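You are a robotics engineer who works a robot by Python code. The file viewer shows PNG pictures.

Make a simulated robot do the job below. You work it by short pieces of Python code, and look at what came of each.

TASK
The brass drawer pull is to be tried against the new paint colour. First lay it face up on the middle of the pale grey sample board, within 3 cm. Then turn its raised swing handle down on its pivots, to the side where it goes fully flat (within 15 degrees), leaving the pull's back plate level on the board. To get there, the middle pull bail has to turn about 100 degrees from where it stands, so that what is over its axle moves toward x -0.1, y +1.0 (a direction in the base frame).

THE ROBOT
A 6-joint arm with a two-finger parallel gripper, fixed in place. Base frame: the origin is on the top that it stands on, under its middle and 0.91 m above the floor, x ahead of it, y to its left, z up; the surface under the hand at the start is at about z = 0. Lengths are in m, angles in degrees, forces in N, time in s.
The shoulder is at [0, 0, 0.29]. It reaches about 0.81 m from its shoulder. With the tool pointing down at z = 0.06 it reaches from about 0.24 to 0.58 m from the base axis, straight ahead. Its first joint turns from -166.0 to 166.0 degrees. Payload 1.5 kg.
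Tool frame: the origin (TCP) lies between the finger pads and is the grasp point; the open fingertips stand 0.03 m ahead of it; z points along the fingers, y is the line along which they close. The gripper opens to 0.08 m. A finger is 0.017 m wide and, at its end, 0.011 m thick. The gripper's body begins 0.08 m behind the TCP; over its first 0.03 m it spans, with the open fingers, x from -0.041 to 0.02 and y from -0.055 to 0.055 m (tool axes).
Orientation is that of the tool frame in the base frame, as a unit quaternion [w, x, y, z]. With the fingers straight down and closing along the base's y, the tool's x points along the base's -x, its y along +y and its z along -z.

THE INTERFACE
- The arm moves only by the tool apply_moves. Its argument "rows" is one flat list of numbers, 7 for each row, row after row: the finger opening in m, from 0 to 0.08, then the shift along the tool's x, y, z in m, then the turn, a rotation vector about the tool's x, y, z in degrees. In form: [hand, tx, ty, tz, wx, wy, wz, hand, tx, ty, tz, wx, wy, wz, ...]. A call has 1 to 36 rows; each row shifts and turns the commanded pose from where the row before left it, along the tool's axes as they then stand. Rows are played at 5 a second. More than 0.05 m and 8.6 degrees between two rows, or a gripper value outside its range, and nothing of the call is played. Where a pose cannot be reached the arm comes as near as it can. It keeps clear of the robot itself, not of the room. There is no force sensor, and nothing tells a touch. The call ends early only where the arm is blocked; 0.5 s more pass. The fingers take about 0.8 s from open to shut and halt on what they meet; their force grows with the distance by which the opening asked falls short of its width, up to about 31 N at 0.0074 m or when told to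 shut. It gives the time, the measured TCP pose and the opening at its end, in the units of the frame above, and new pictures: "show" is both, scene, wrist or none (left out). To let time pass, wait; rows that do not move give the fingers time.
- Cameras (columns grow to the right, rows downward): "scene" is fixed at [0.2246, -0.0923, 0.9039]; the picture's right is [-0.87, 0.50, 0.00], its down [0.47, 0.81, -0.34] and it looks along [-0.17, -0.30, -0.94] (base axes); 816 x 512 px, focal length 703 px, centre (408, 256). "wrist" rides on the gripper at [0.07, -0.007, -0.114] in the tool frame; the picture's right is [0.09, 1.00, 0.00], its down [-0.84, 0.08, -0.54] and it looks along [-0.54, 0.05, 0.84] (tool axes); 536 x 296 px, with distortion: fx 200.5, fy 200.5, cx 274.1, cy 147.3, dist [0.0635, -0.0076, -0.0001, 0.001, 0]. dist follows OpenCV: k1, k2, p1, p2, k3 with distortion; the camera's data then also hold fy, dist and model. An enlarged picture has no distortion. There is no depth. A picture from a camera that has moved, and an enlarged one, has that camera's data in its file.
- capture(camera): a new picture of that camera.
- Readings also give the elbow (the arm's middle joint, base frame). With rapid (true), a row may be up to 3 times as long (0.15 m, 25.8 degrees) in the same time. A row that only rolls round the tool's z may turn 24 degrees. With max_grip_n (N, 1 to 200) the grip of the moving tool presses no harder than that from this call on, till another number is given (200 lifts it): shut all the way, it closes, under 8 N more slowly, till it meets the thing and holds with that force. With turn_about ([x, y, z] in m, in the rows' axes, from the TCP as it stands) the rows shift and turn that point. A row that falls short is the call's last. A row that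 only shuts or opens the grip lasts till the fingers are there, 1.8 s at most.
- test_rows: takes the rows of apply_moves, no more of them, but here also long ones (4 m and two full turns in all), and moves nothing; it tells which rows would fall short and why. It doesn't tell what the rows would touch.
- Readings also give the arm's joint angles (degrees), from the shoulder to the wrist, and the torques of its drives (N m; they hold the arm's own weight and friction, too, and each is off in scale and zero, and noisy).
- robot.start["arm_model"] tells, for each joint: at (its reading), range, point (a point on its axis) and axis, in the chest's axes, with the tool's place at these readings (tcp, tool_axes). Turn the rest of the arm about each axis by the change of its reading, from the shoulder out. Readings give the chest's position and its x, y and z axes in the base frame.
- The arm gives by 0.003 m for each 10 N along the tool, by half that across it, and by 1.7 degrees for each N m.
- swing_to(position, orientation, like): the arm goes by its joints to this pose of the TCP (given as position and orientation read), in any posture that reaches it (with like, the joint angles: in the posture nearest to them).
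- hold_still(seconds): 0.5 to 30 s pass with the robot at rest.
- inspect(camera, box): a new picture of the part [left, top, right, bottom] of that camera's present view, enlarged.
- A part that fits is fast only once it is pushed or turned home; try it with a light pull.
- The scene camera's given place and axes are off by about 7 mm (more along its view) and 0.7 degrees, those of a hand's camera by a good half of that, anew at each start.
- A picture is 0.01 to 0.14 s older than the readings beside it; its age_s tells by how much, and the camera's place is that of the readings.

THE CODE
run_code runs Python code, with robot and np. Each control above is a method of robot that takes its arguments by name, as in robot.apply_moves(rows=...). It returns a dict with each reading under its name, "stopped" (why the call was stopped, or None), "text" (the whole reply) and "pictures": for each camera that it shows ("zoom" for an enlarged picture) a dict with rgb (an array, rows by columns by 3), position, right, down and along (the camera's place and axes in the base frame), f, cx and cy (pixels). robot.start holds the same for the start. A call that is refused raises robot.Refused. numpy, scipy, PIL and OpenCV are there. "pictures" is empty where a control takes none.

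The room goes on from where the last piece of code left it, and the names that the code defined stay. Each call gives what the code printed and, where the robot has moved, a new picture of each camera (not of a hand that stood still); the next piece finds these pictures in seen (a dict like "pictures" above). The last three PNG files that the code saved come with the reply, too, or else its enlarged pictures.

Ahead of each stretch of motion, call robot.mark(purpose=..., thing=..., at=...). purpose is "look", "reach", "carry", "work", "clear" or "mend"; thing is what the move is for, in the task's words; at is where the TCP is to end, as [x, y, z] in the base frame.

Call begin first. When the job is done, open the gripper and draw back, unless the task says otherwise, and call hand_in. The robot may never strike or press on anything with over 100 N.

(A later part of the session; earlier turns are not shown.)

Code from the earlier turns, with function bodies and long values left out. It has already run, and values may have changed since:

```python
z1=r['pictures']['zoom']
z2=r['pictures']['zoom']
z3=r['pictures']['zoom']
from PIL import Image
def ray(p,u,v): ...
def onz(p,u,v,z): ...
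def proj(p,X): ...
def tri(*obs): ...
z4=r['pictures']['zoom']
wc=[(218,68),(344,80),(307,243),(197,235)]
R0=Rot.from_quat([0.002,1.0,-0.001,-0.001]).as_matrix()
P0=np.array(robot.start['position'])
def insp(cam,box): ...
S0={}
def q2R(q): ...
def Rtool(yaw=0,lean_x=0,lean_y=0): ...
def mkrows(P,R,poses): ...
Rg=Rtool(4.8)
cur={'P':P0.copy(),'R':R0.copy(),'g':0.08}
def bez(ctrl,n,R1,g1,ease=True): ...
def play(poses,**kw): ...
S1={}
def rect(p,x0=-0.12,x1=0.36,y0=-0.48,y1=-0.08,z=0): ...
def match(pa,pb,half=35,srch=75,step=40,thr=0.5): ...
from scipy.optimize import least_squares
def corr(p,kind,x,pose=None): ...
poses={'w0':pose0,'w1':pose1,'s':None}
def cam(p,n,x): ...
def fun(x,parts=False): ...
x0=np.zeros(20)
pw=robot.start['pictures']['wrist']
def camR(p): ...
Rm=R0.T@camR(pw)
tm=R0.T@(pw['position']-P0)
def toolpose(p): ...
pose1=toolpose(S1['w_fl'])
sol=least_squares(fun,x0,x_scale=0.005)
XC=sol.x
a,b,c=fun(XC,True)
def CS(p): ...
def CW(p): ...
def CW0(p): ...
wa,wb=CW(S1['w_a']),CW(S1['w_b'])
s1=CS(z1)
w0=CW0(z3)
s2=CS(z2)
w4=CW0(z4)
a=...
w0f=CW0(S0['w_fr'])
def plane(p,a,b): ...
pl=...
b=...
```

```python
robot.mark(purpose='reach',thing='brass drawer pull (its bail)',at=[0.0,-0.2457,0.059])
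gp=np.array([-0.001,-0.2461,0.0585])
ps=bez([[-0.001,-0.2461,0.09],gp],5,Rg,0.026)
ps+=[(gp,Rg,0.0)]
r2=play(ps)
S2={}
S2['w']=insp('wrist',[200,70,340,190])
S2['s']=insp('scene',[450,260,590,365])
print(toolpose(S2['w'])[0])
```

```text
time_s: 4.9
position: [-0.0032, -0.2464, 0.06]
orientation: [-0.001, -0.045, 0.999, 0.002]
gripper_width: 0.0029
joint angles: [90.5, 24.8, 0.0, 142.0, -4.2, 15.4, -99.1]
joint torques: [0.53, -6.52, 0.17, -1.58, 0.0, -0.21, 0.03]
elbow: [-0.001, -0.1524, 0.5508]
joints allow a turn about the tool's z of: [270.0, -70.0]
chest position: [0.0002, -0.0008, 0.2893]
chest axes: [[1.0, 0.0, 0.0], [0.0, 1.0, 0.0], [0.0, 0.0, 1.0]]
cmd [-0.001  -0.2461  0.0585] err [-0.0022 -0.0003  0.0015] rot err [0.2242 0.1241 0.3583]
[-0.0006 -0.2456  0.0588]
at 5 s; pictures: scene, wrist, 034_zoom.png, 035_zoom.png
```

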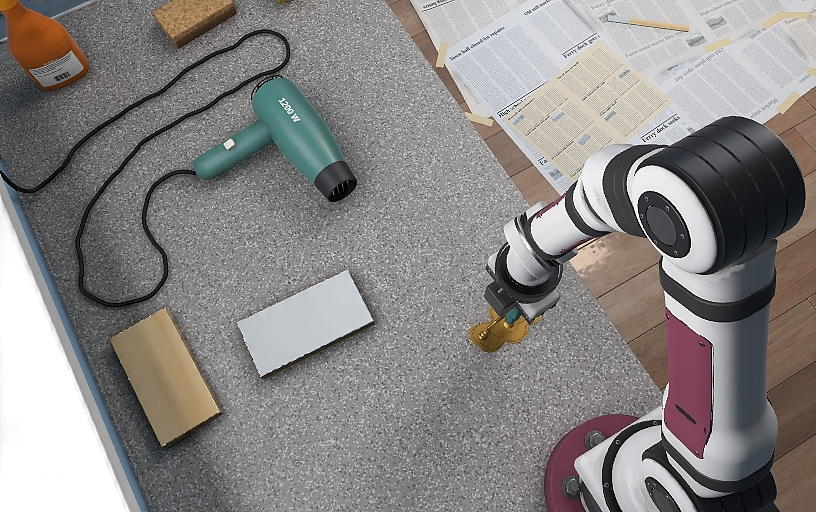

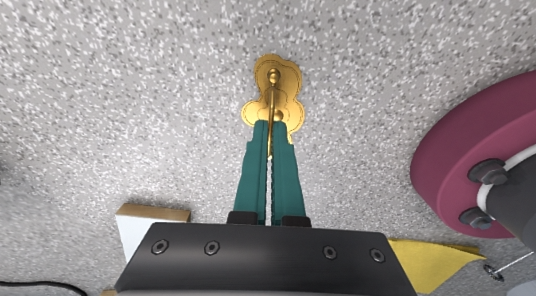

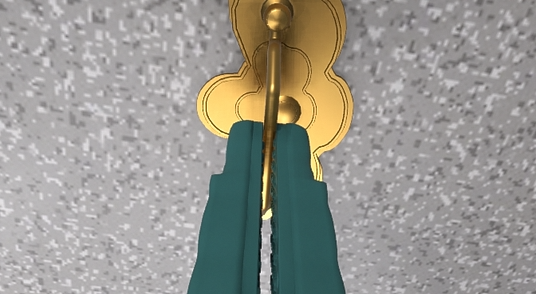

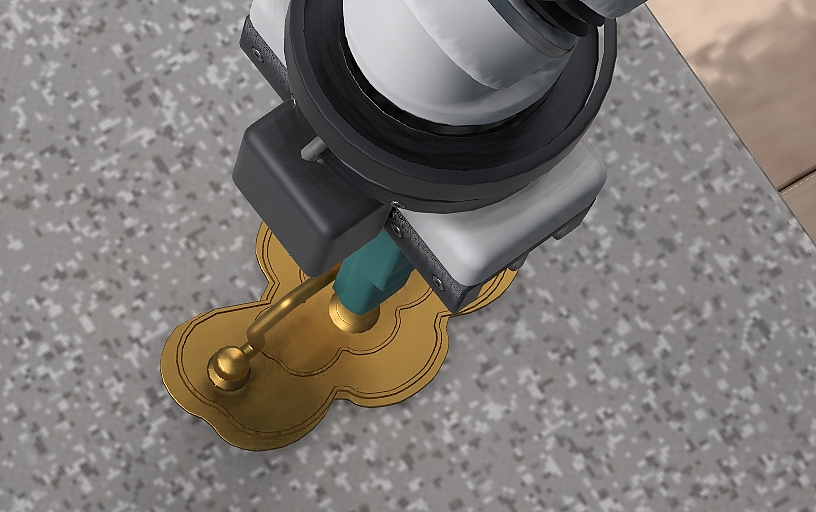

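```python
S2['w2']=insp('wrist',[200,45,350,150])
Rb=Rtool(-3.1)
place=np.array([0.2305,-0.3765,0.0770])
robot.mark(purpose='carry',thing='brass drawer pull',at=[0.231,-0.376,0.077])
ps=bez([[-0.001,-0.2461,0.145],[0.2305,-0.3765,0.16],place+[0,0,0.014]],14,Rb,0.0)
print(robot.test_rows(rows=mkrows(cur['P'],cur['R'],ps))['text'])
r3=play(ps)
S3={}
S3['w2']=insp('wrist',[200,45,350,150])
S3['s']=insp('scene',[225,250,385,385])
print(toolpose(S3['w2'])[0])
Image.fromarray(np.vstack([S2['w2']['rgb'],S3['w2']['rgb']])).resize((1072,1176)).save('a.png')
Image.fromarray(S3['s']['rgb']).save('b.png')
```

```text
every row is in reach
time_s: 8.1
position: [0.2309, -0.3744, 0.0922]
orientation: [-0.001, 0.024, 1.0, 0.001]
gripper_width: 0.0029
joint angles: [58.3, 41.8, 0.0, 93.4, -13.9, 52.4, -69.2]
joint torques: [0.37, -11.59, 0.03, -3.16, -0.01, -0.15, 0.05]
elbow: [0.1166, -0.1899, 0.4938]
joints allow a turn about the tool's z of: [240.0, -100.0]
chest position: [0.0002, -0.0008, 0.2893]
chest axes: [[1.0, 0.0, 0.0], [0.0, 1.0, 0.0], [0.0, 0.0, 1.0]]
cmd [ 0.2305 -0.3765  0.091 ] err [0.0004 0.0021 0.0012] rot err [0.1176 0.1114 0.3503]
[ 0.2329 -0.3746  0.0905]
at 8 s; pictures: scene, wrist, a.png, b.png
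```

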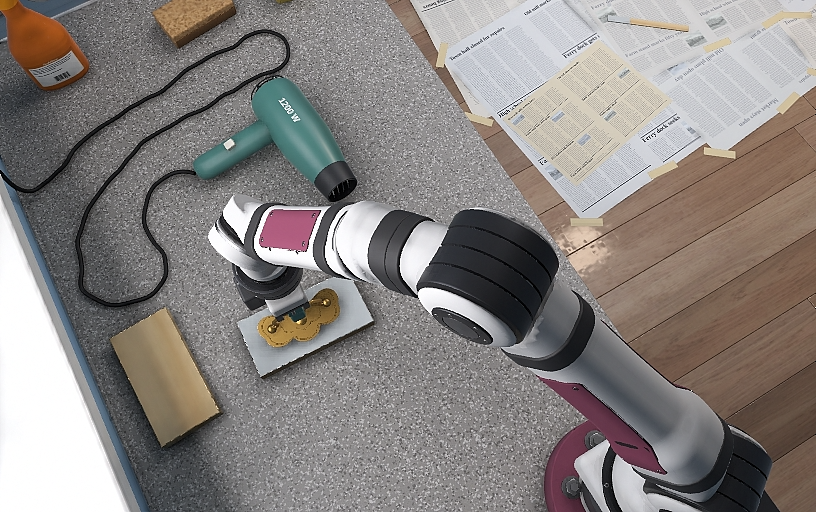

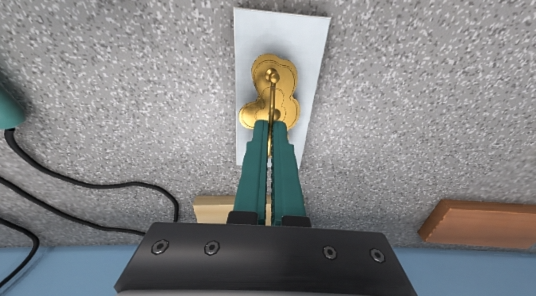

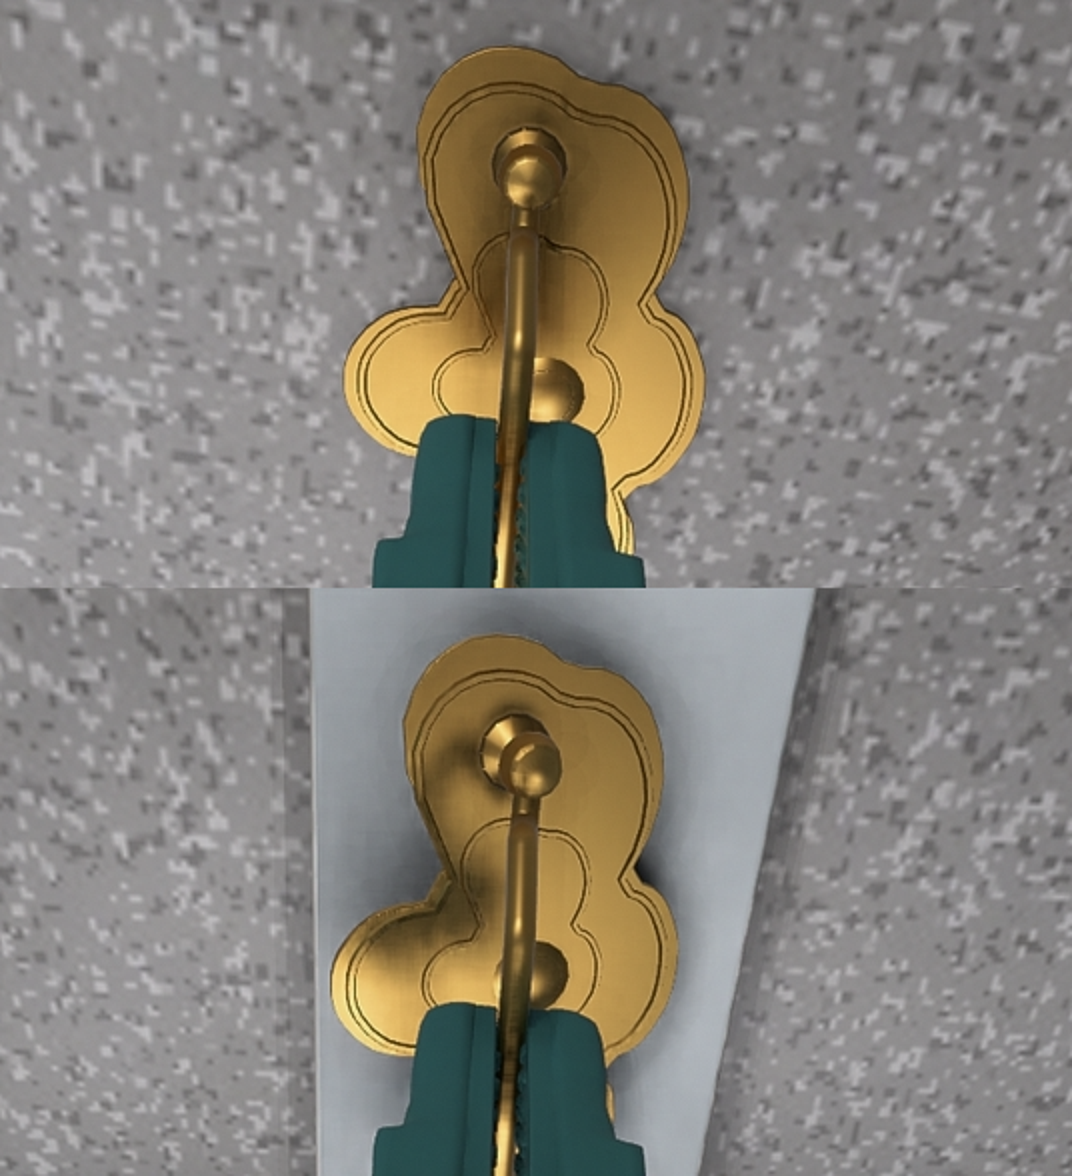

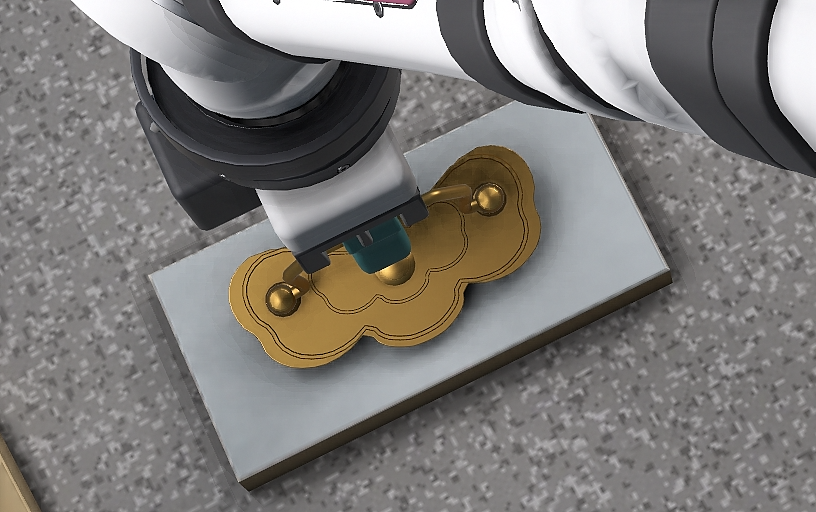

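```python
place=np.array([0.2295,-0.3805,0.0773])
robot.mark(purpose='carry',thing='brass drawer pull',at=[0.231,-0.379,0.077])
ps=bez([[0.230,-0.3795,0.084],place],5,Rb,0.0)
r4=play(ps)
S4={}
S4['w2']=insp('wrist',[200,45,350,150])
S4['s']=insp('scene',[225,250,385,385])
print(toolpose(S4['w2'])[0])
Image.fromarray(np.vstack([S2['w2']['rgb'],S4['w2']['rgb']])).resize((1072,1176)).save('a.png')
Image.fromarray(S4['s']['rgb']).save('b.png')
```

```text
time_s: 9.4
position: [0.2286, -0.3796, 0.0791]
orientation: [-0.001, 0.025, 1.0, 0.001]
gripper_width: 0.0029
joint angles: [59.0, 43.8, 0.0, 92.8, -13.3, 50.7, -69.5]
joint torques: [0.87, -10.47, -0.08, -2.9, -0.27, -0.16, 0.08]
elbow: [0.1159, -0.1978, 0.4897]
joints allow a turn about the tool's z of: [240.0, -100.0]
chest position: [0.0002, -0.0008, 0.2893]
chest axes: [[1.0, 0.0, 0.0], [0.0, 1.0, 0.0], [0.0, 0.0, 1.0]]
cmd [ 0.2295 -0.3805  0.0773] err [-0.0009  0.0009  0.0018] rot err [0.1176 0.1114 0.2358]
[ 0.2295 -0.3804  0.0778]
at 9 s; pictures: scene, wrist, a.png, b.png
```

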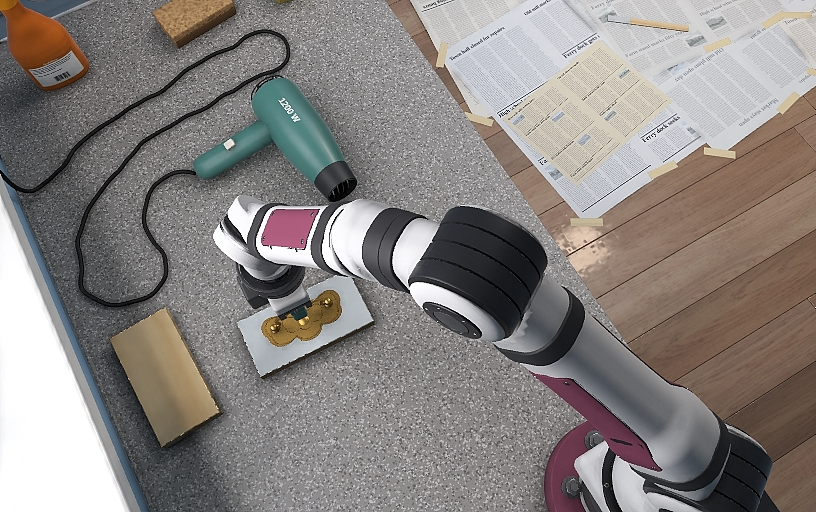

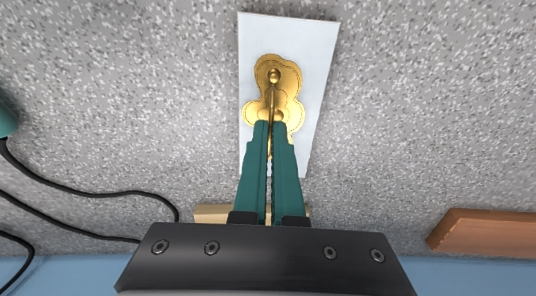

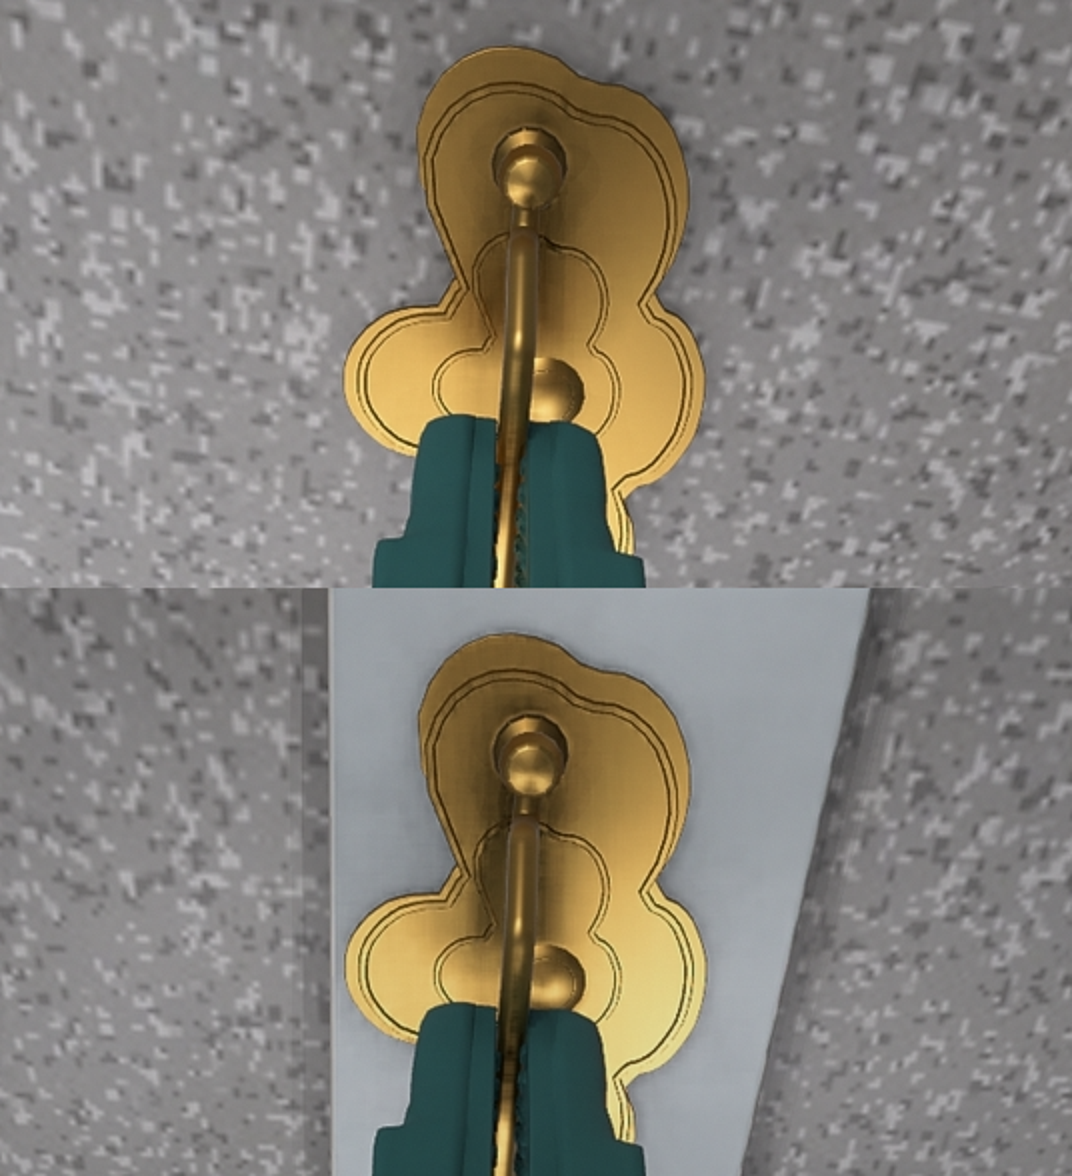

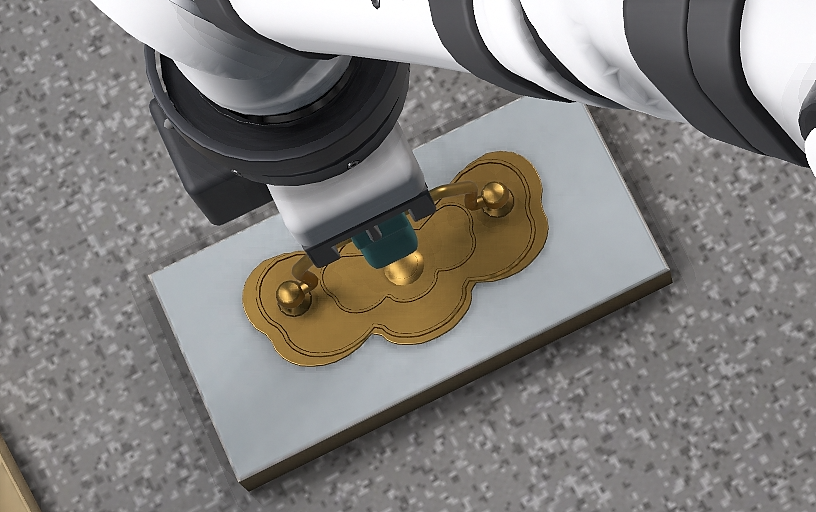

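```python
ey=Rb[:,1].copy(); ez=np.array([0,0,1.])
AX=np.array([0.2297,-0.3797,0.0288]); rb=0.027; g=0.02
def tcp_push(th,depth):
    t=np.radians(th)
    return AX+ey*(rb*np.sin(t)-0.0023+g/2)+ez*(rb*np.cos(t)-depth+0.03)
ps=[(place,Rb,g)]
ths=[-8,3,14,25,35,44,52,58]
for i,th in enumerate(ths):
    ps.append((tcp_push(th,0.008-0.004*i/(len(ths)-1)),Rb,g))
for p in ps: print(p[0])
robot.mark(purpose='work',thing='swing handle (bail) of the drawer pull',at=[float(v) for v in ps[-1][0].round(4)])
r5=play(ps)
S5={}
S5['w2']=insp('wrist',[180,45,330,150])
S5['s']=insp('scene',[225,250,385,385])
print(toolpose(S5['w2'])[0])
```

```text
[ 0.2295 -0.3805  0.0773]
[ 0.2299 -0.3758  0.0775]
[ 0.2302 -0.3706  0.0783]
[ 0.2305 -0.3655  0.0781]
[ 0.2307 -0.3606  0.077 ]
[ 0.231  -0.3565  0.0752]
[ 0.2311 -0.3533  0.0731]
[ 0.2313 -0.3508  0.0709]
[ 0.2314 -0.3491  0.0691]
time_s: 12.1
position: [0.2316, -0.3483, 0.0692]
orientation: [-0.002, 0.025, 1.0, 0.001]
gripper_width: 0.0196
joint angles: [56.4, 41.4, 0.0, 100.1, -11.7, 44.8, -65.2]
joint torques: [0.59, -10.04, 0.03, -2.8, 0.02, -0.18, 0.03]
elbow: [0.1197, -0.1859, 0.4946]
joints allow a turn about the tool's z of: [230.0, -100.0]
chest position: [0.0002, -0.0008, 0.2893]
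chest axes: [[1.0, 0.0, 0.0], [0.0, 1.0, 0.0], [0.0, 0.0, 1.0]]
cmd [ 0.2314 -0.3491  0.0691] err [0.0002 0.0008 0.0001] rot err [0.1207 0.2259 0.2358]
[ 0.2337 -0.3482  0.0699]
at 12 s; pictures: scene, wrist, 048_zoom.png, 049_zoom.png
```

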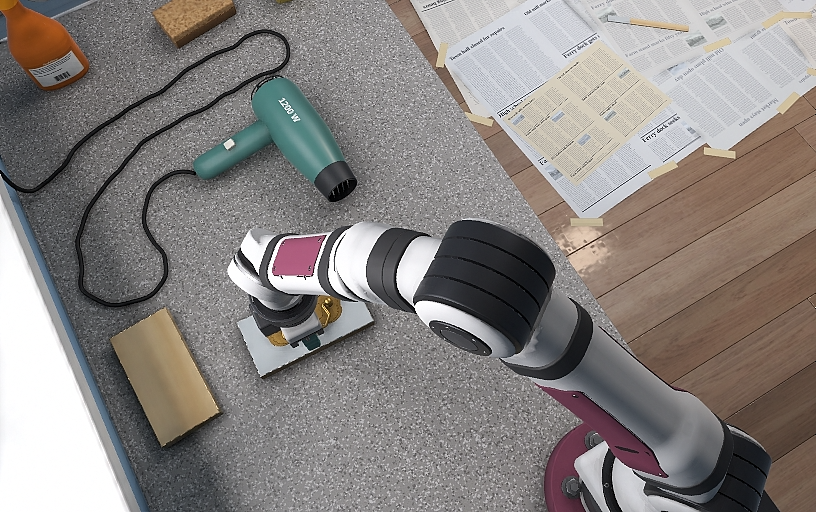

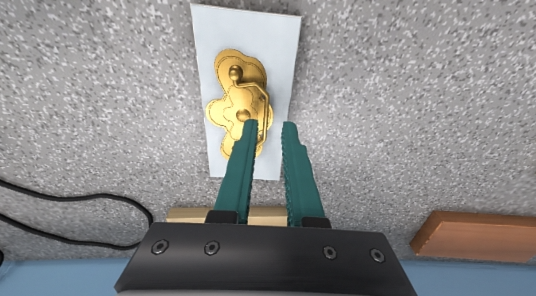

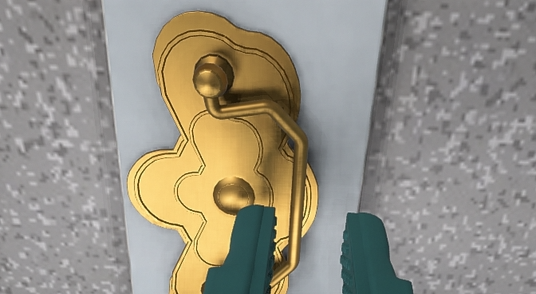

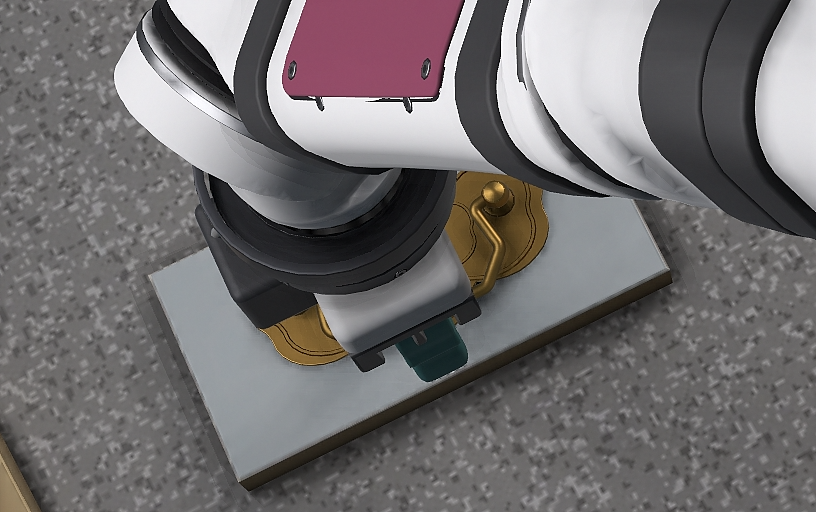

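```python
S5['w']=insp('wrist',[205,60,295,115])
S5['s2']=insp('scene',[300,285,360,335])
Image.fromarray(S5['w']['rgb']).resize((1072,588),Image.LANCZOS).save('a.png')
Image.fromarray(S5['s2']['rgb']).save('b.png')
def bail_pts(AXc,ex,th):
    ey_=np.cross([0,0,1],ex);t=np.radians(th);u=ey_*np.sin(t)+ez*np.cos(t)
    prof=[(-.038,0),(-.030,0),(-.032,.0158),(-.022,.0272),(.022,.0272),(.032,.0158),(.030,0),(.038,0)]
    return [AXc+a*ex+b*u for a,b in prof]
w=CW(S5['w']);s=CS(S5['s2'])
ex=-Rb[:,0]
for th in(60,70,80,90,100):
    B=bail_pts(AX+[0,0,0],ex,th)
    print(th,[np.round(proj(w,b)*2) for b in B[:4]],[np.round(proj(s,b)) for b in B[:4]])
```

```text
60 [array([368., 157.]), array([370., 265.]), array([541., 283.]), array([665., 452.])] [array([397., 169.]), array([340., 197.]), array([393., 265.]), array([348., 356.])]
70 [array([368., 157.]), array([370., 265.]), array([560., 275.]), array([694., 434.])] [array([397., 169.]), array([340., 197.]), array([399., 278.]), array([359., 379.])]
80 [array([368., 157.]), array([370., 265.]), array([572., 265.]), array([712., 414.])] [array([397., 169.]), array([340., 197.]), array([404., 289.]), array([367., 397.])]
90 [array([368., 157.]), array([370., 265.]), array([578., 256.]), array([718., 394.])] [array([397., 169.]), array([340., 197.]), array([407., 296.]), array([373., 410.])]
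100 [array([368., 157.]), array([370., 265.]), array([577., 245.]), array([714., 375.])] [array([397., 169.]), array([340., 197.]), array([409., 301.]), array([376., 417.])]
at 12 s; pictures: a.png, b.png
```

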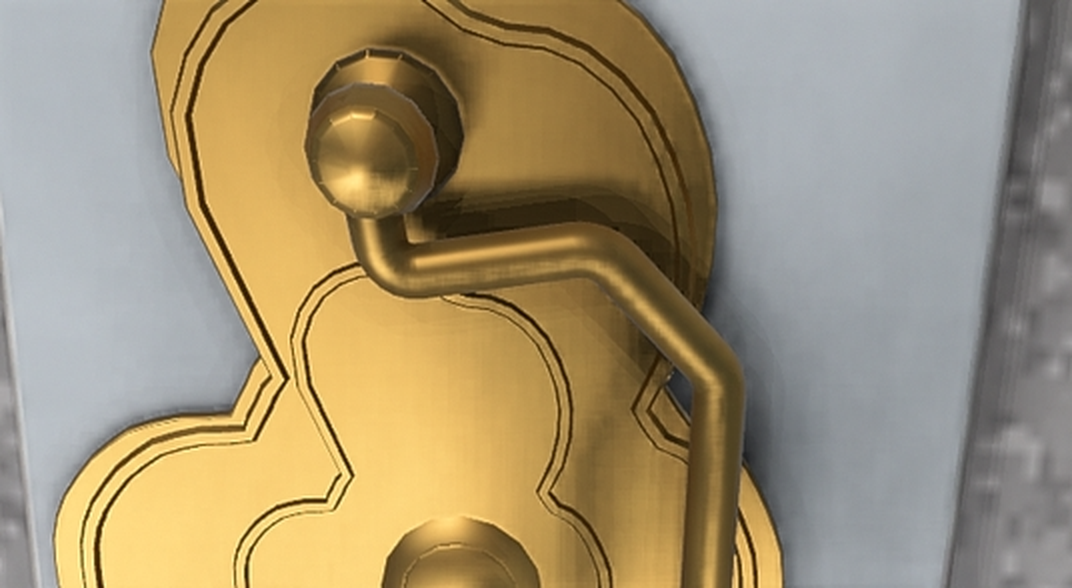

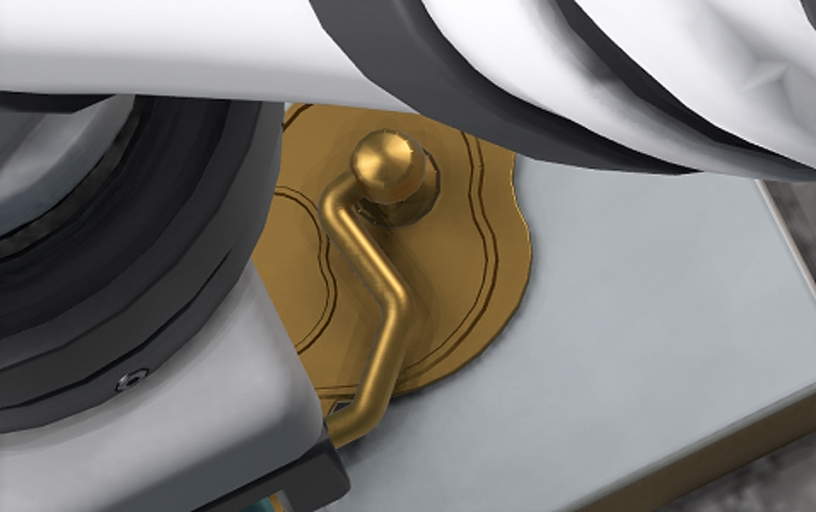

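```python
res_={}
for n,a,b in[('ball',(370,150),(388,166)),('root',(380,272),(337,203)),('shoulder',(592,252),(400,305)),('corner',(718,382),(366,418))]:
    X,e=tri((w,a[0]/2,a[1]/2),(s,*b));res_[n]=X;print(n,X,np.round(e,4))
for k in('ball','root'):
    d=res_['corner']-res_[k];print(k,np.degrees(np.arctan2(d@ey,d[2])))
```

```text
ball [ 0.1921 -0.3785  0.0269] [0.0008 0.0008]
root [ 0.2004 -0.3775  0.0286] [0.0001 0.0001]
shoulder [ 0.1994 -0.3618  0.0265] [0.0007 0.0007]
corner [ 0.2101 -0.3518  0.0243] [0.0005 0.0005]
ball 95.4755367651622
root 99.43974986317797
at 12 s; pictures: none, as the robot has not moved
```

```python
end=[0.16,-0.385,0.20]
robot.mark(purpose='clear',thing='brass drawer pull',at=end)
r6=play(bez([cur['P']+[0,0,0.09],end],7,Rb,0.08))
S6={}
wf=robot.capture(camera='wrist')['pictures']['wrist']
u,v=proj(CW(wf),[0.23,-0.372,0.02]);print(u,v)
S6['w']=insp('wrist',[int(u-65),int(v-40),int(u+65),int(v+40)])
S6['s']=insp('scene',[225,260,385,385])
```

```text
time_s: 14.0
position: [0.1598, -0.3837, 0.1966]
orientation: [0.003, 0.025, 1.0, 0.0]
gripper_width: 0.0796
joint angles: [67.5, 26.8, 0.0, 95.1, -18.4, 68.1, -83.6]
joint torques: [0.26, -9.11, 0.13, -4.06, -0.08, -0.03, 0.05]
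elbow: [0.0651, -0.1474, 0.5468]
joints allow a turn about the tool's z of: [250.0, -90.0]
chest position: [0.0002, -0.0008, 0.2893]
chest axes: [[1.0, 0.0, 0.0], [0.0, 1.0, 0.0], [0.0, 0.0, 1.0]]
cmd [ 0.16  -0.385  0.2  ] err [-0.0002  0.0013 -0.0034] rot err [-0.0093 -0.3435  0.2358]
277.3681229747928 124.71022582195141
at 14 s; pictures: scene, wrist, 055_zoom.png, 056_zoom.png
```

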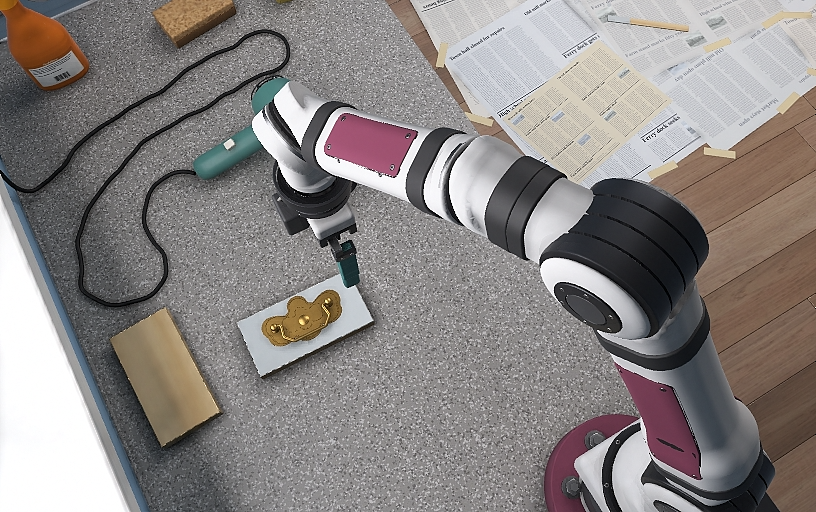

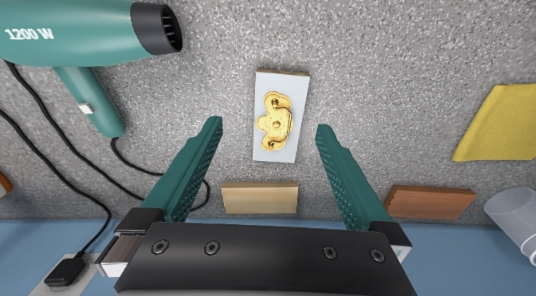

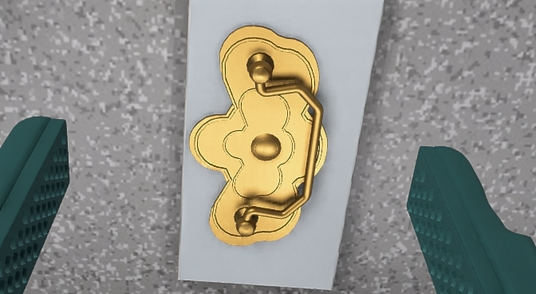

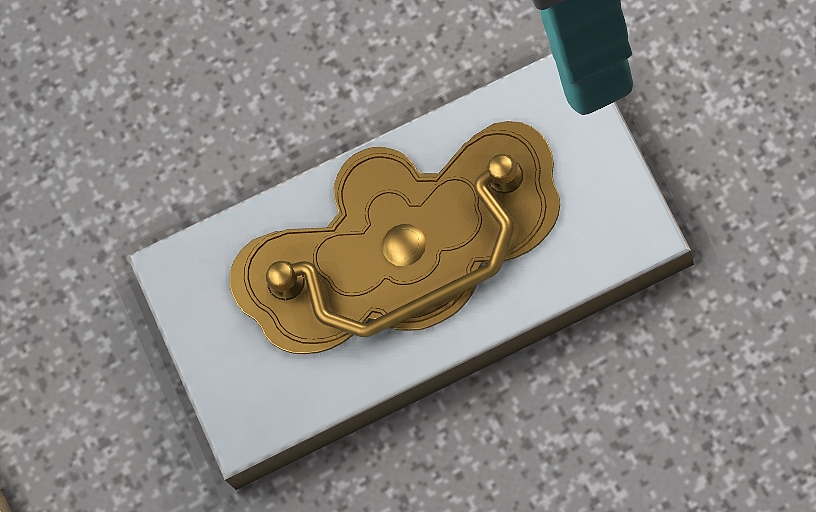

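```python
w=CW(S6['w']);s=CS(S6['s']);F={}
for n,a,b in[('ballB',(260,72),(502,169)),('ballA',(245,226),(281,275)),('rootB',(261,88),(482,184)),('rootA',(246,211),(305,270)),('cornerB',(319,111),(495,269)),('cornerA',(304,202),(364,330)),('boss',(266,147),(404,244))]:
    F[n],e=tri((w,*a),(s,*b));print(n,F[n],np.round(e,4))
d=(F['cornerA']+F['cornerB']-F['rootA']-F['rootB'])/2
print('bail from upright',np.degrees(np.arctan2(d@ey,d[2])))
print('offset from board middle',F['boss'][:2]-[0.2309,-0.3722],(F['ballA']+F['ballB'])[:2]/2-[0.2309,-0.3722])
print('board corners',onz(s,131,257,.0188),onz(s,690,251,.0188),onz(s,226,478,.0188))
```

```text
ballB [ 0.192  -0.3786  0.0263] [0.001 0.001]
ballA [ 0.2685 -0.3831  0.0268] [0.0009 0.0009]
rootB [ 0.1997 -0.3779  0.0247] [0.0011 0.0011]
rootA [ 0.2617 -0.3823  0.0236] [0.0003 0.0003]
cornerB [ 0.2095 -0.3518  0.0242] [0.0006 0.0006]
cornerA [ 0.2544 -0.3551  0.026 ] [0. 0.]
boss [ 0.2303 -0.3746  0.0195] [0.0011 0.0011]
bail from upright 88.00873460625839
offset from board middle [-0.0006 -0.0024] [-0.0007 -0.0087]
board corners [ 0.3078 -0.4161  0.0188] [ 0.1536 -0.3275  0.0188] [ 0.3129 -0.3373  0.0188]
at 14 s; pictures: none, as the robot has not moved
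```

```python
S6['wz']=insp('wrist',[232,97,322,152])
S6['sz']=insp('scene',[255,285,350,352])
Image.fromarray(S6['wz']['rgb'][:,130:410]).resize((1120,1176),Image.LANCZOS).save('a.png')
Image.fromarray(S6['sz']['rgb']).resize((1632,1024),Image.LANCZOS).save('b.png')
```

```text
at 14 s; pictures: a.png, b.png
```

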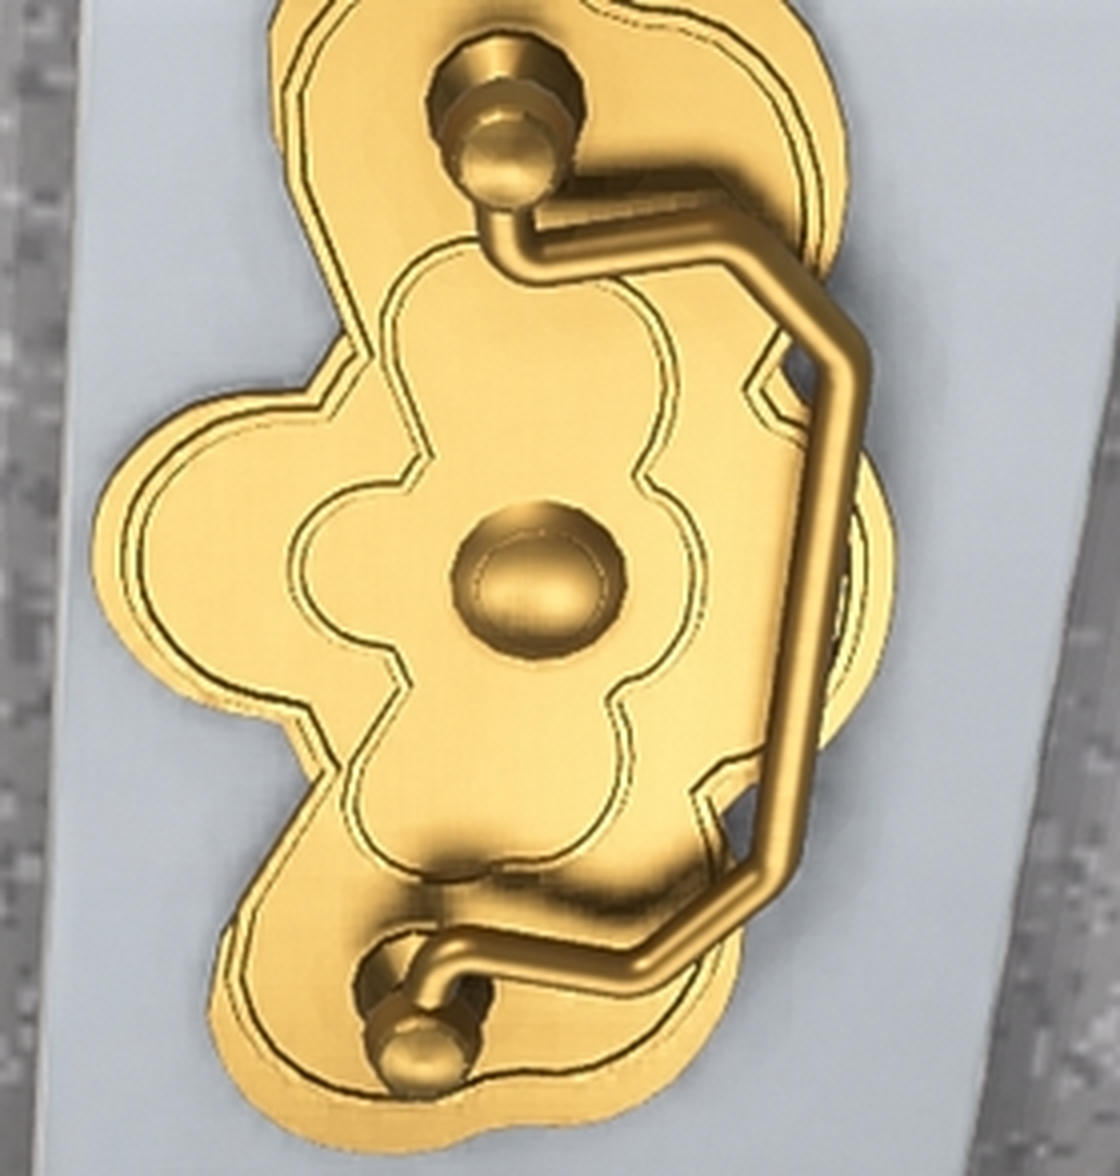

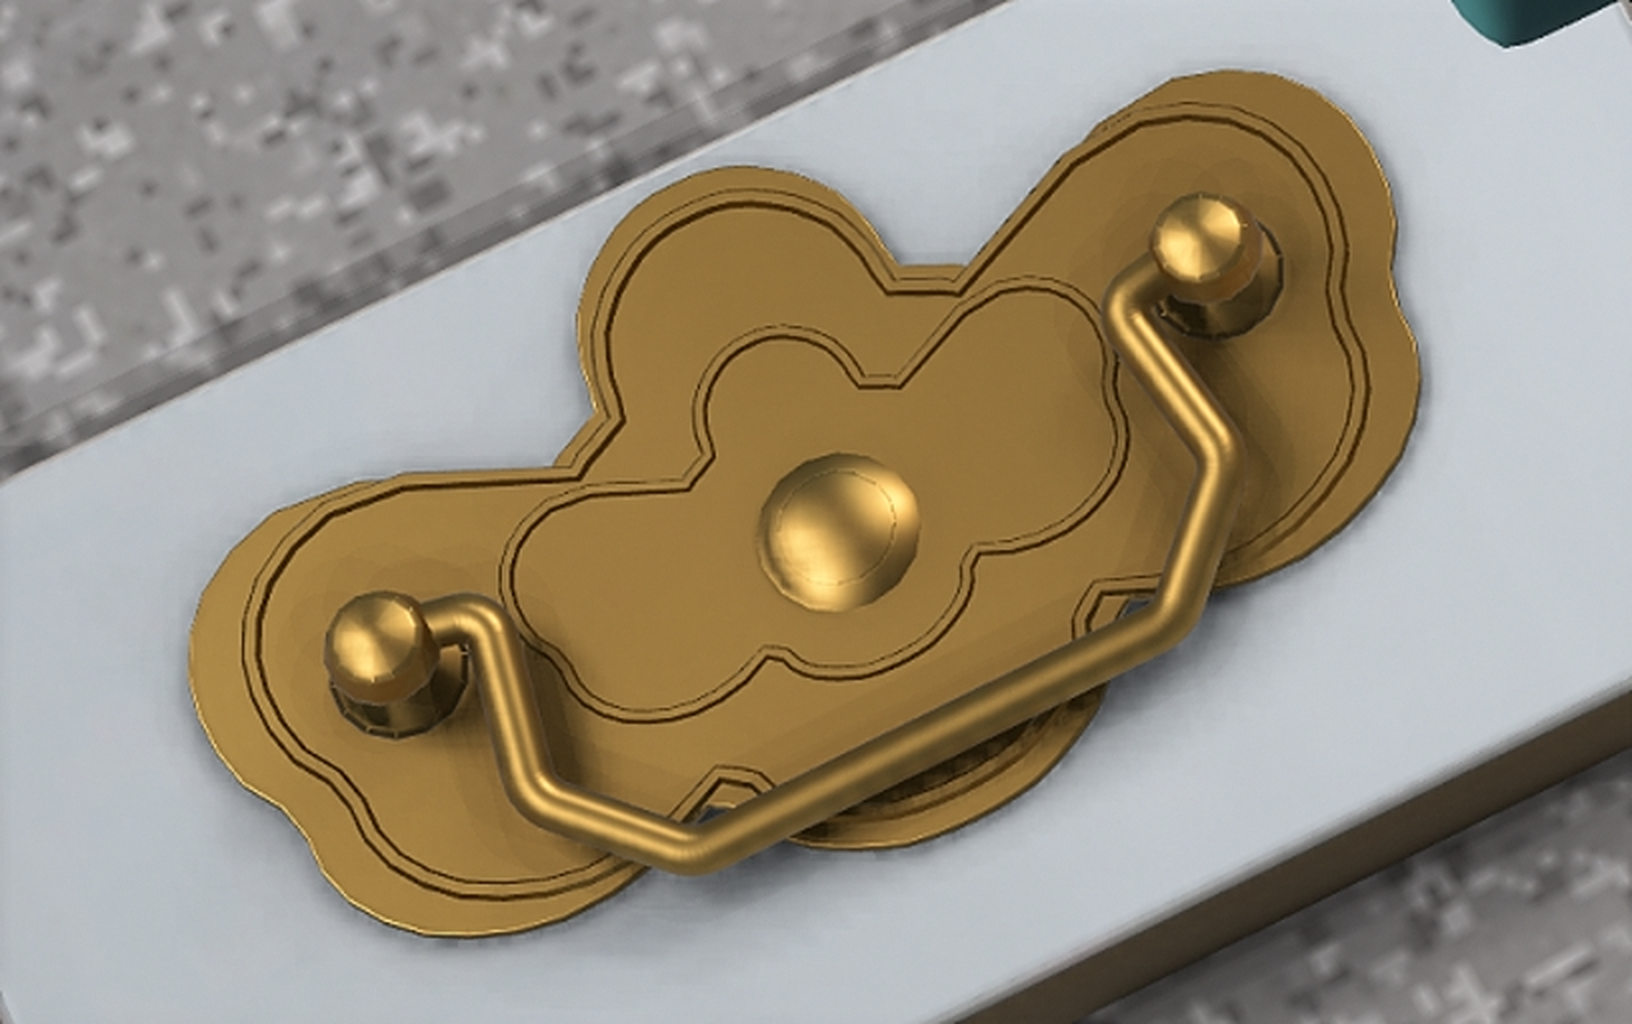

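```python
w=CW(S6['wz']);s=CS(S6['sz'])
W={'rootB':(510,255),'shB':(730,230),'cB':(845,360),'cA':(775,880),'shA':(640,970),'rootA':(447,950),'bB':(510,145),'bA':(422,1045)}
Sx={'rootB':(1125,300),'shB':(1220,450),'cB':(1175,620),'cA':(695,850),'shA':(535,800),'rootA':(485,618),'bB':(1207,248),'bA':(381,648)}
def model(x):
    c=x[:3];yaw,th=x[3:5];e=np.array([np.cos(yaw),np.sin(yaw),0]);f=np.cross(ez,e);u=f*np.sin(th)+ez*np.cos(th)
    pr={'b':(x[5],0),'root':(x[6],x[11]),'sh':(x[7],x[8]),'c':(x[9],x[10])}
    return {k+n:c+sg*a*e+b*u for k,(a,b) in pr.items() for n,sg in(('A',1),('B',-1))}
def f2(x):
    m=model(x);r=[]
    for k in W:
        r+=list(proj(w,m[k]+[x[12],x[13],0])-np.array([130+W[k][0]/4,W[k][1]/4]))+list(proj(s,m[k])-np.array(Sx[k])/2)
    return r+[(x[2]-.029)*2000]
so=least_squares(f2,[.23,-.38,.029,-.05,1.6,.038,.03,.032,.016,.022,.027,0.,0,0],x_scale=.01)
print(so.x,np.degrees(so.x[3:5]),np.std(so.fun))
print('bar height over board',model(so.x)['cA'][2]-.0188)
```

```text
[ 0.2307 -0.3806  0.0291 -0.0526  1.6899  0.0383  0.0297  0.0319  0.0169
  0.0221  0.0273  0.0012 -0.0024  0.0008] [-3.0158 96.8265] 1.2403383443269032
bar height over board 0.00703068227906576
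at 14 s; pictures: none, as the robot has not moved
```

Request:
hand_in()

```text
Handed in.
```

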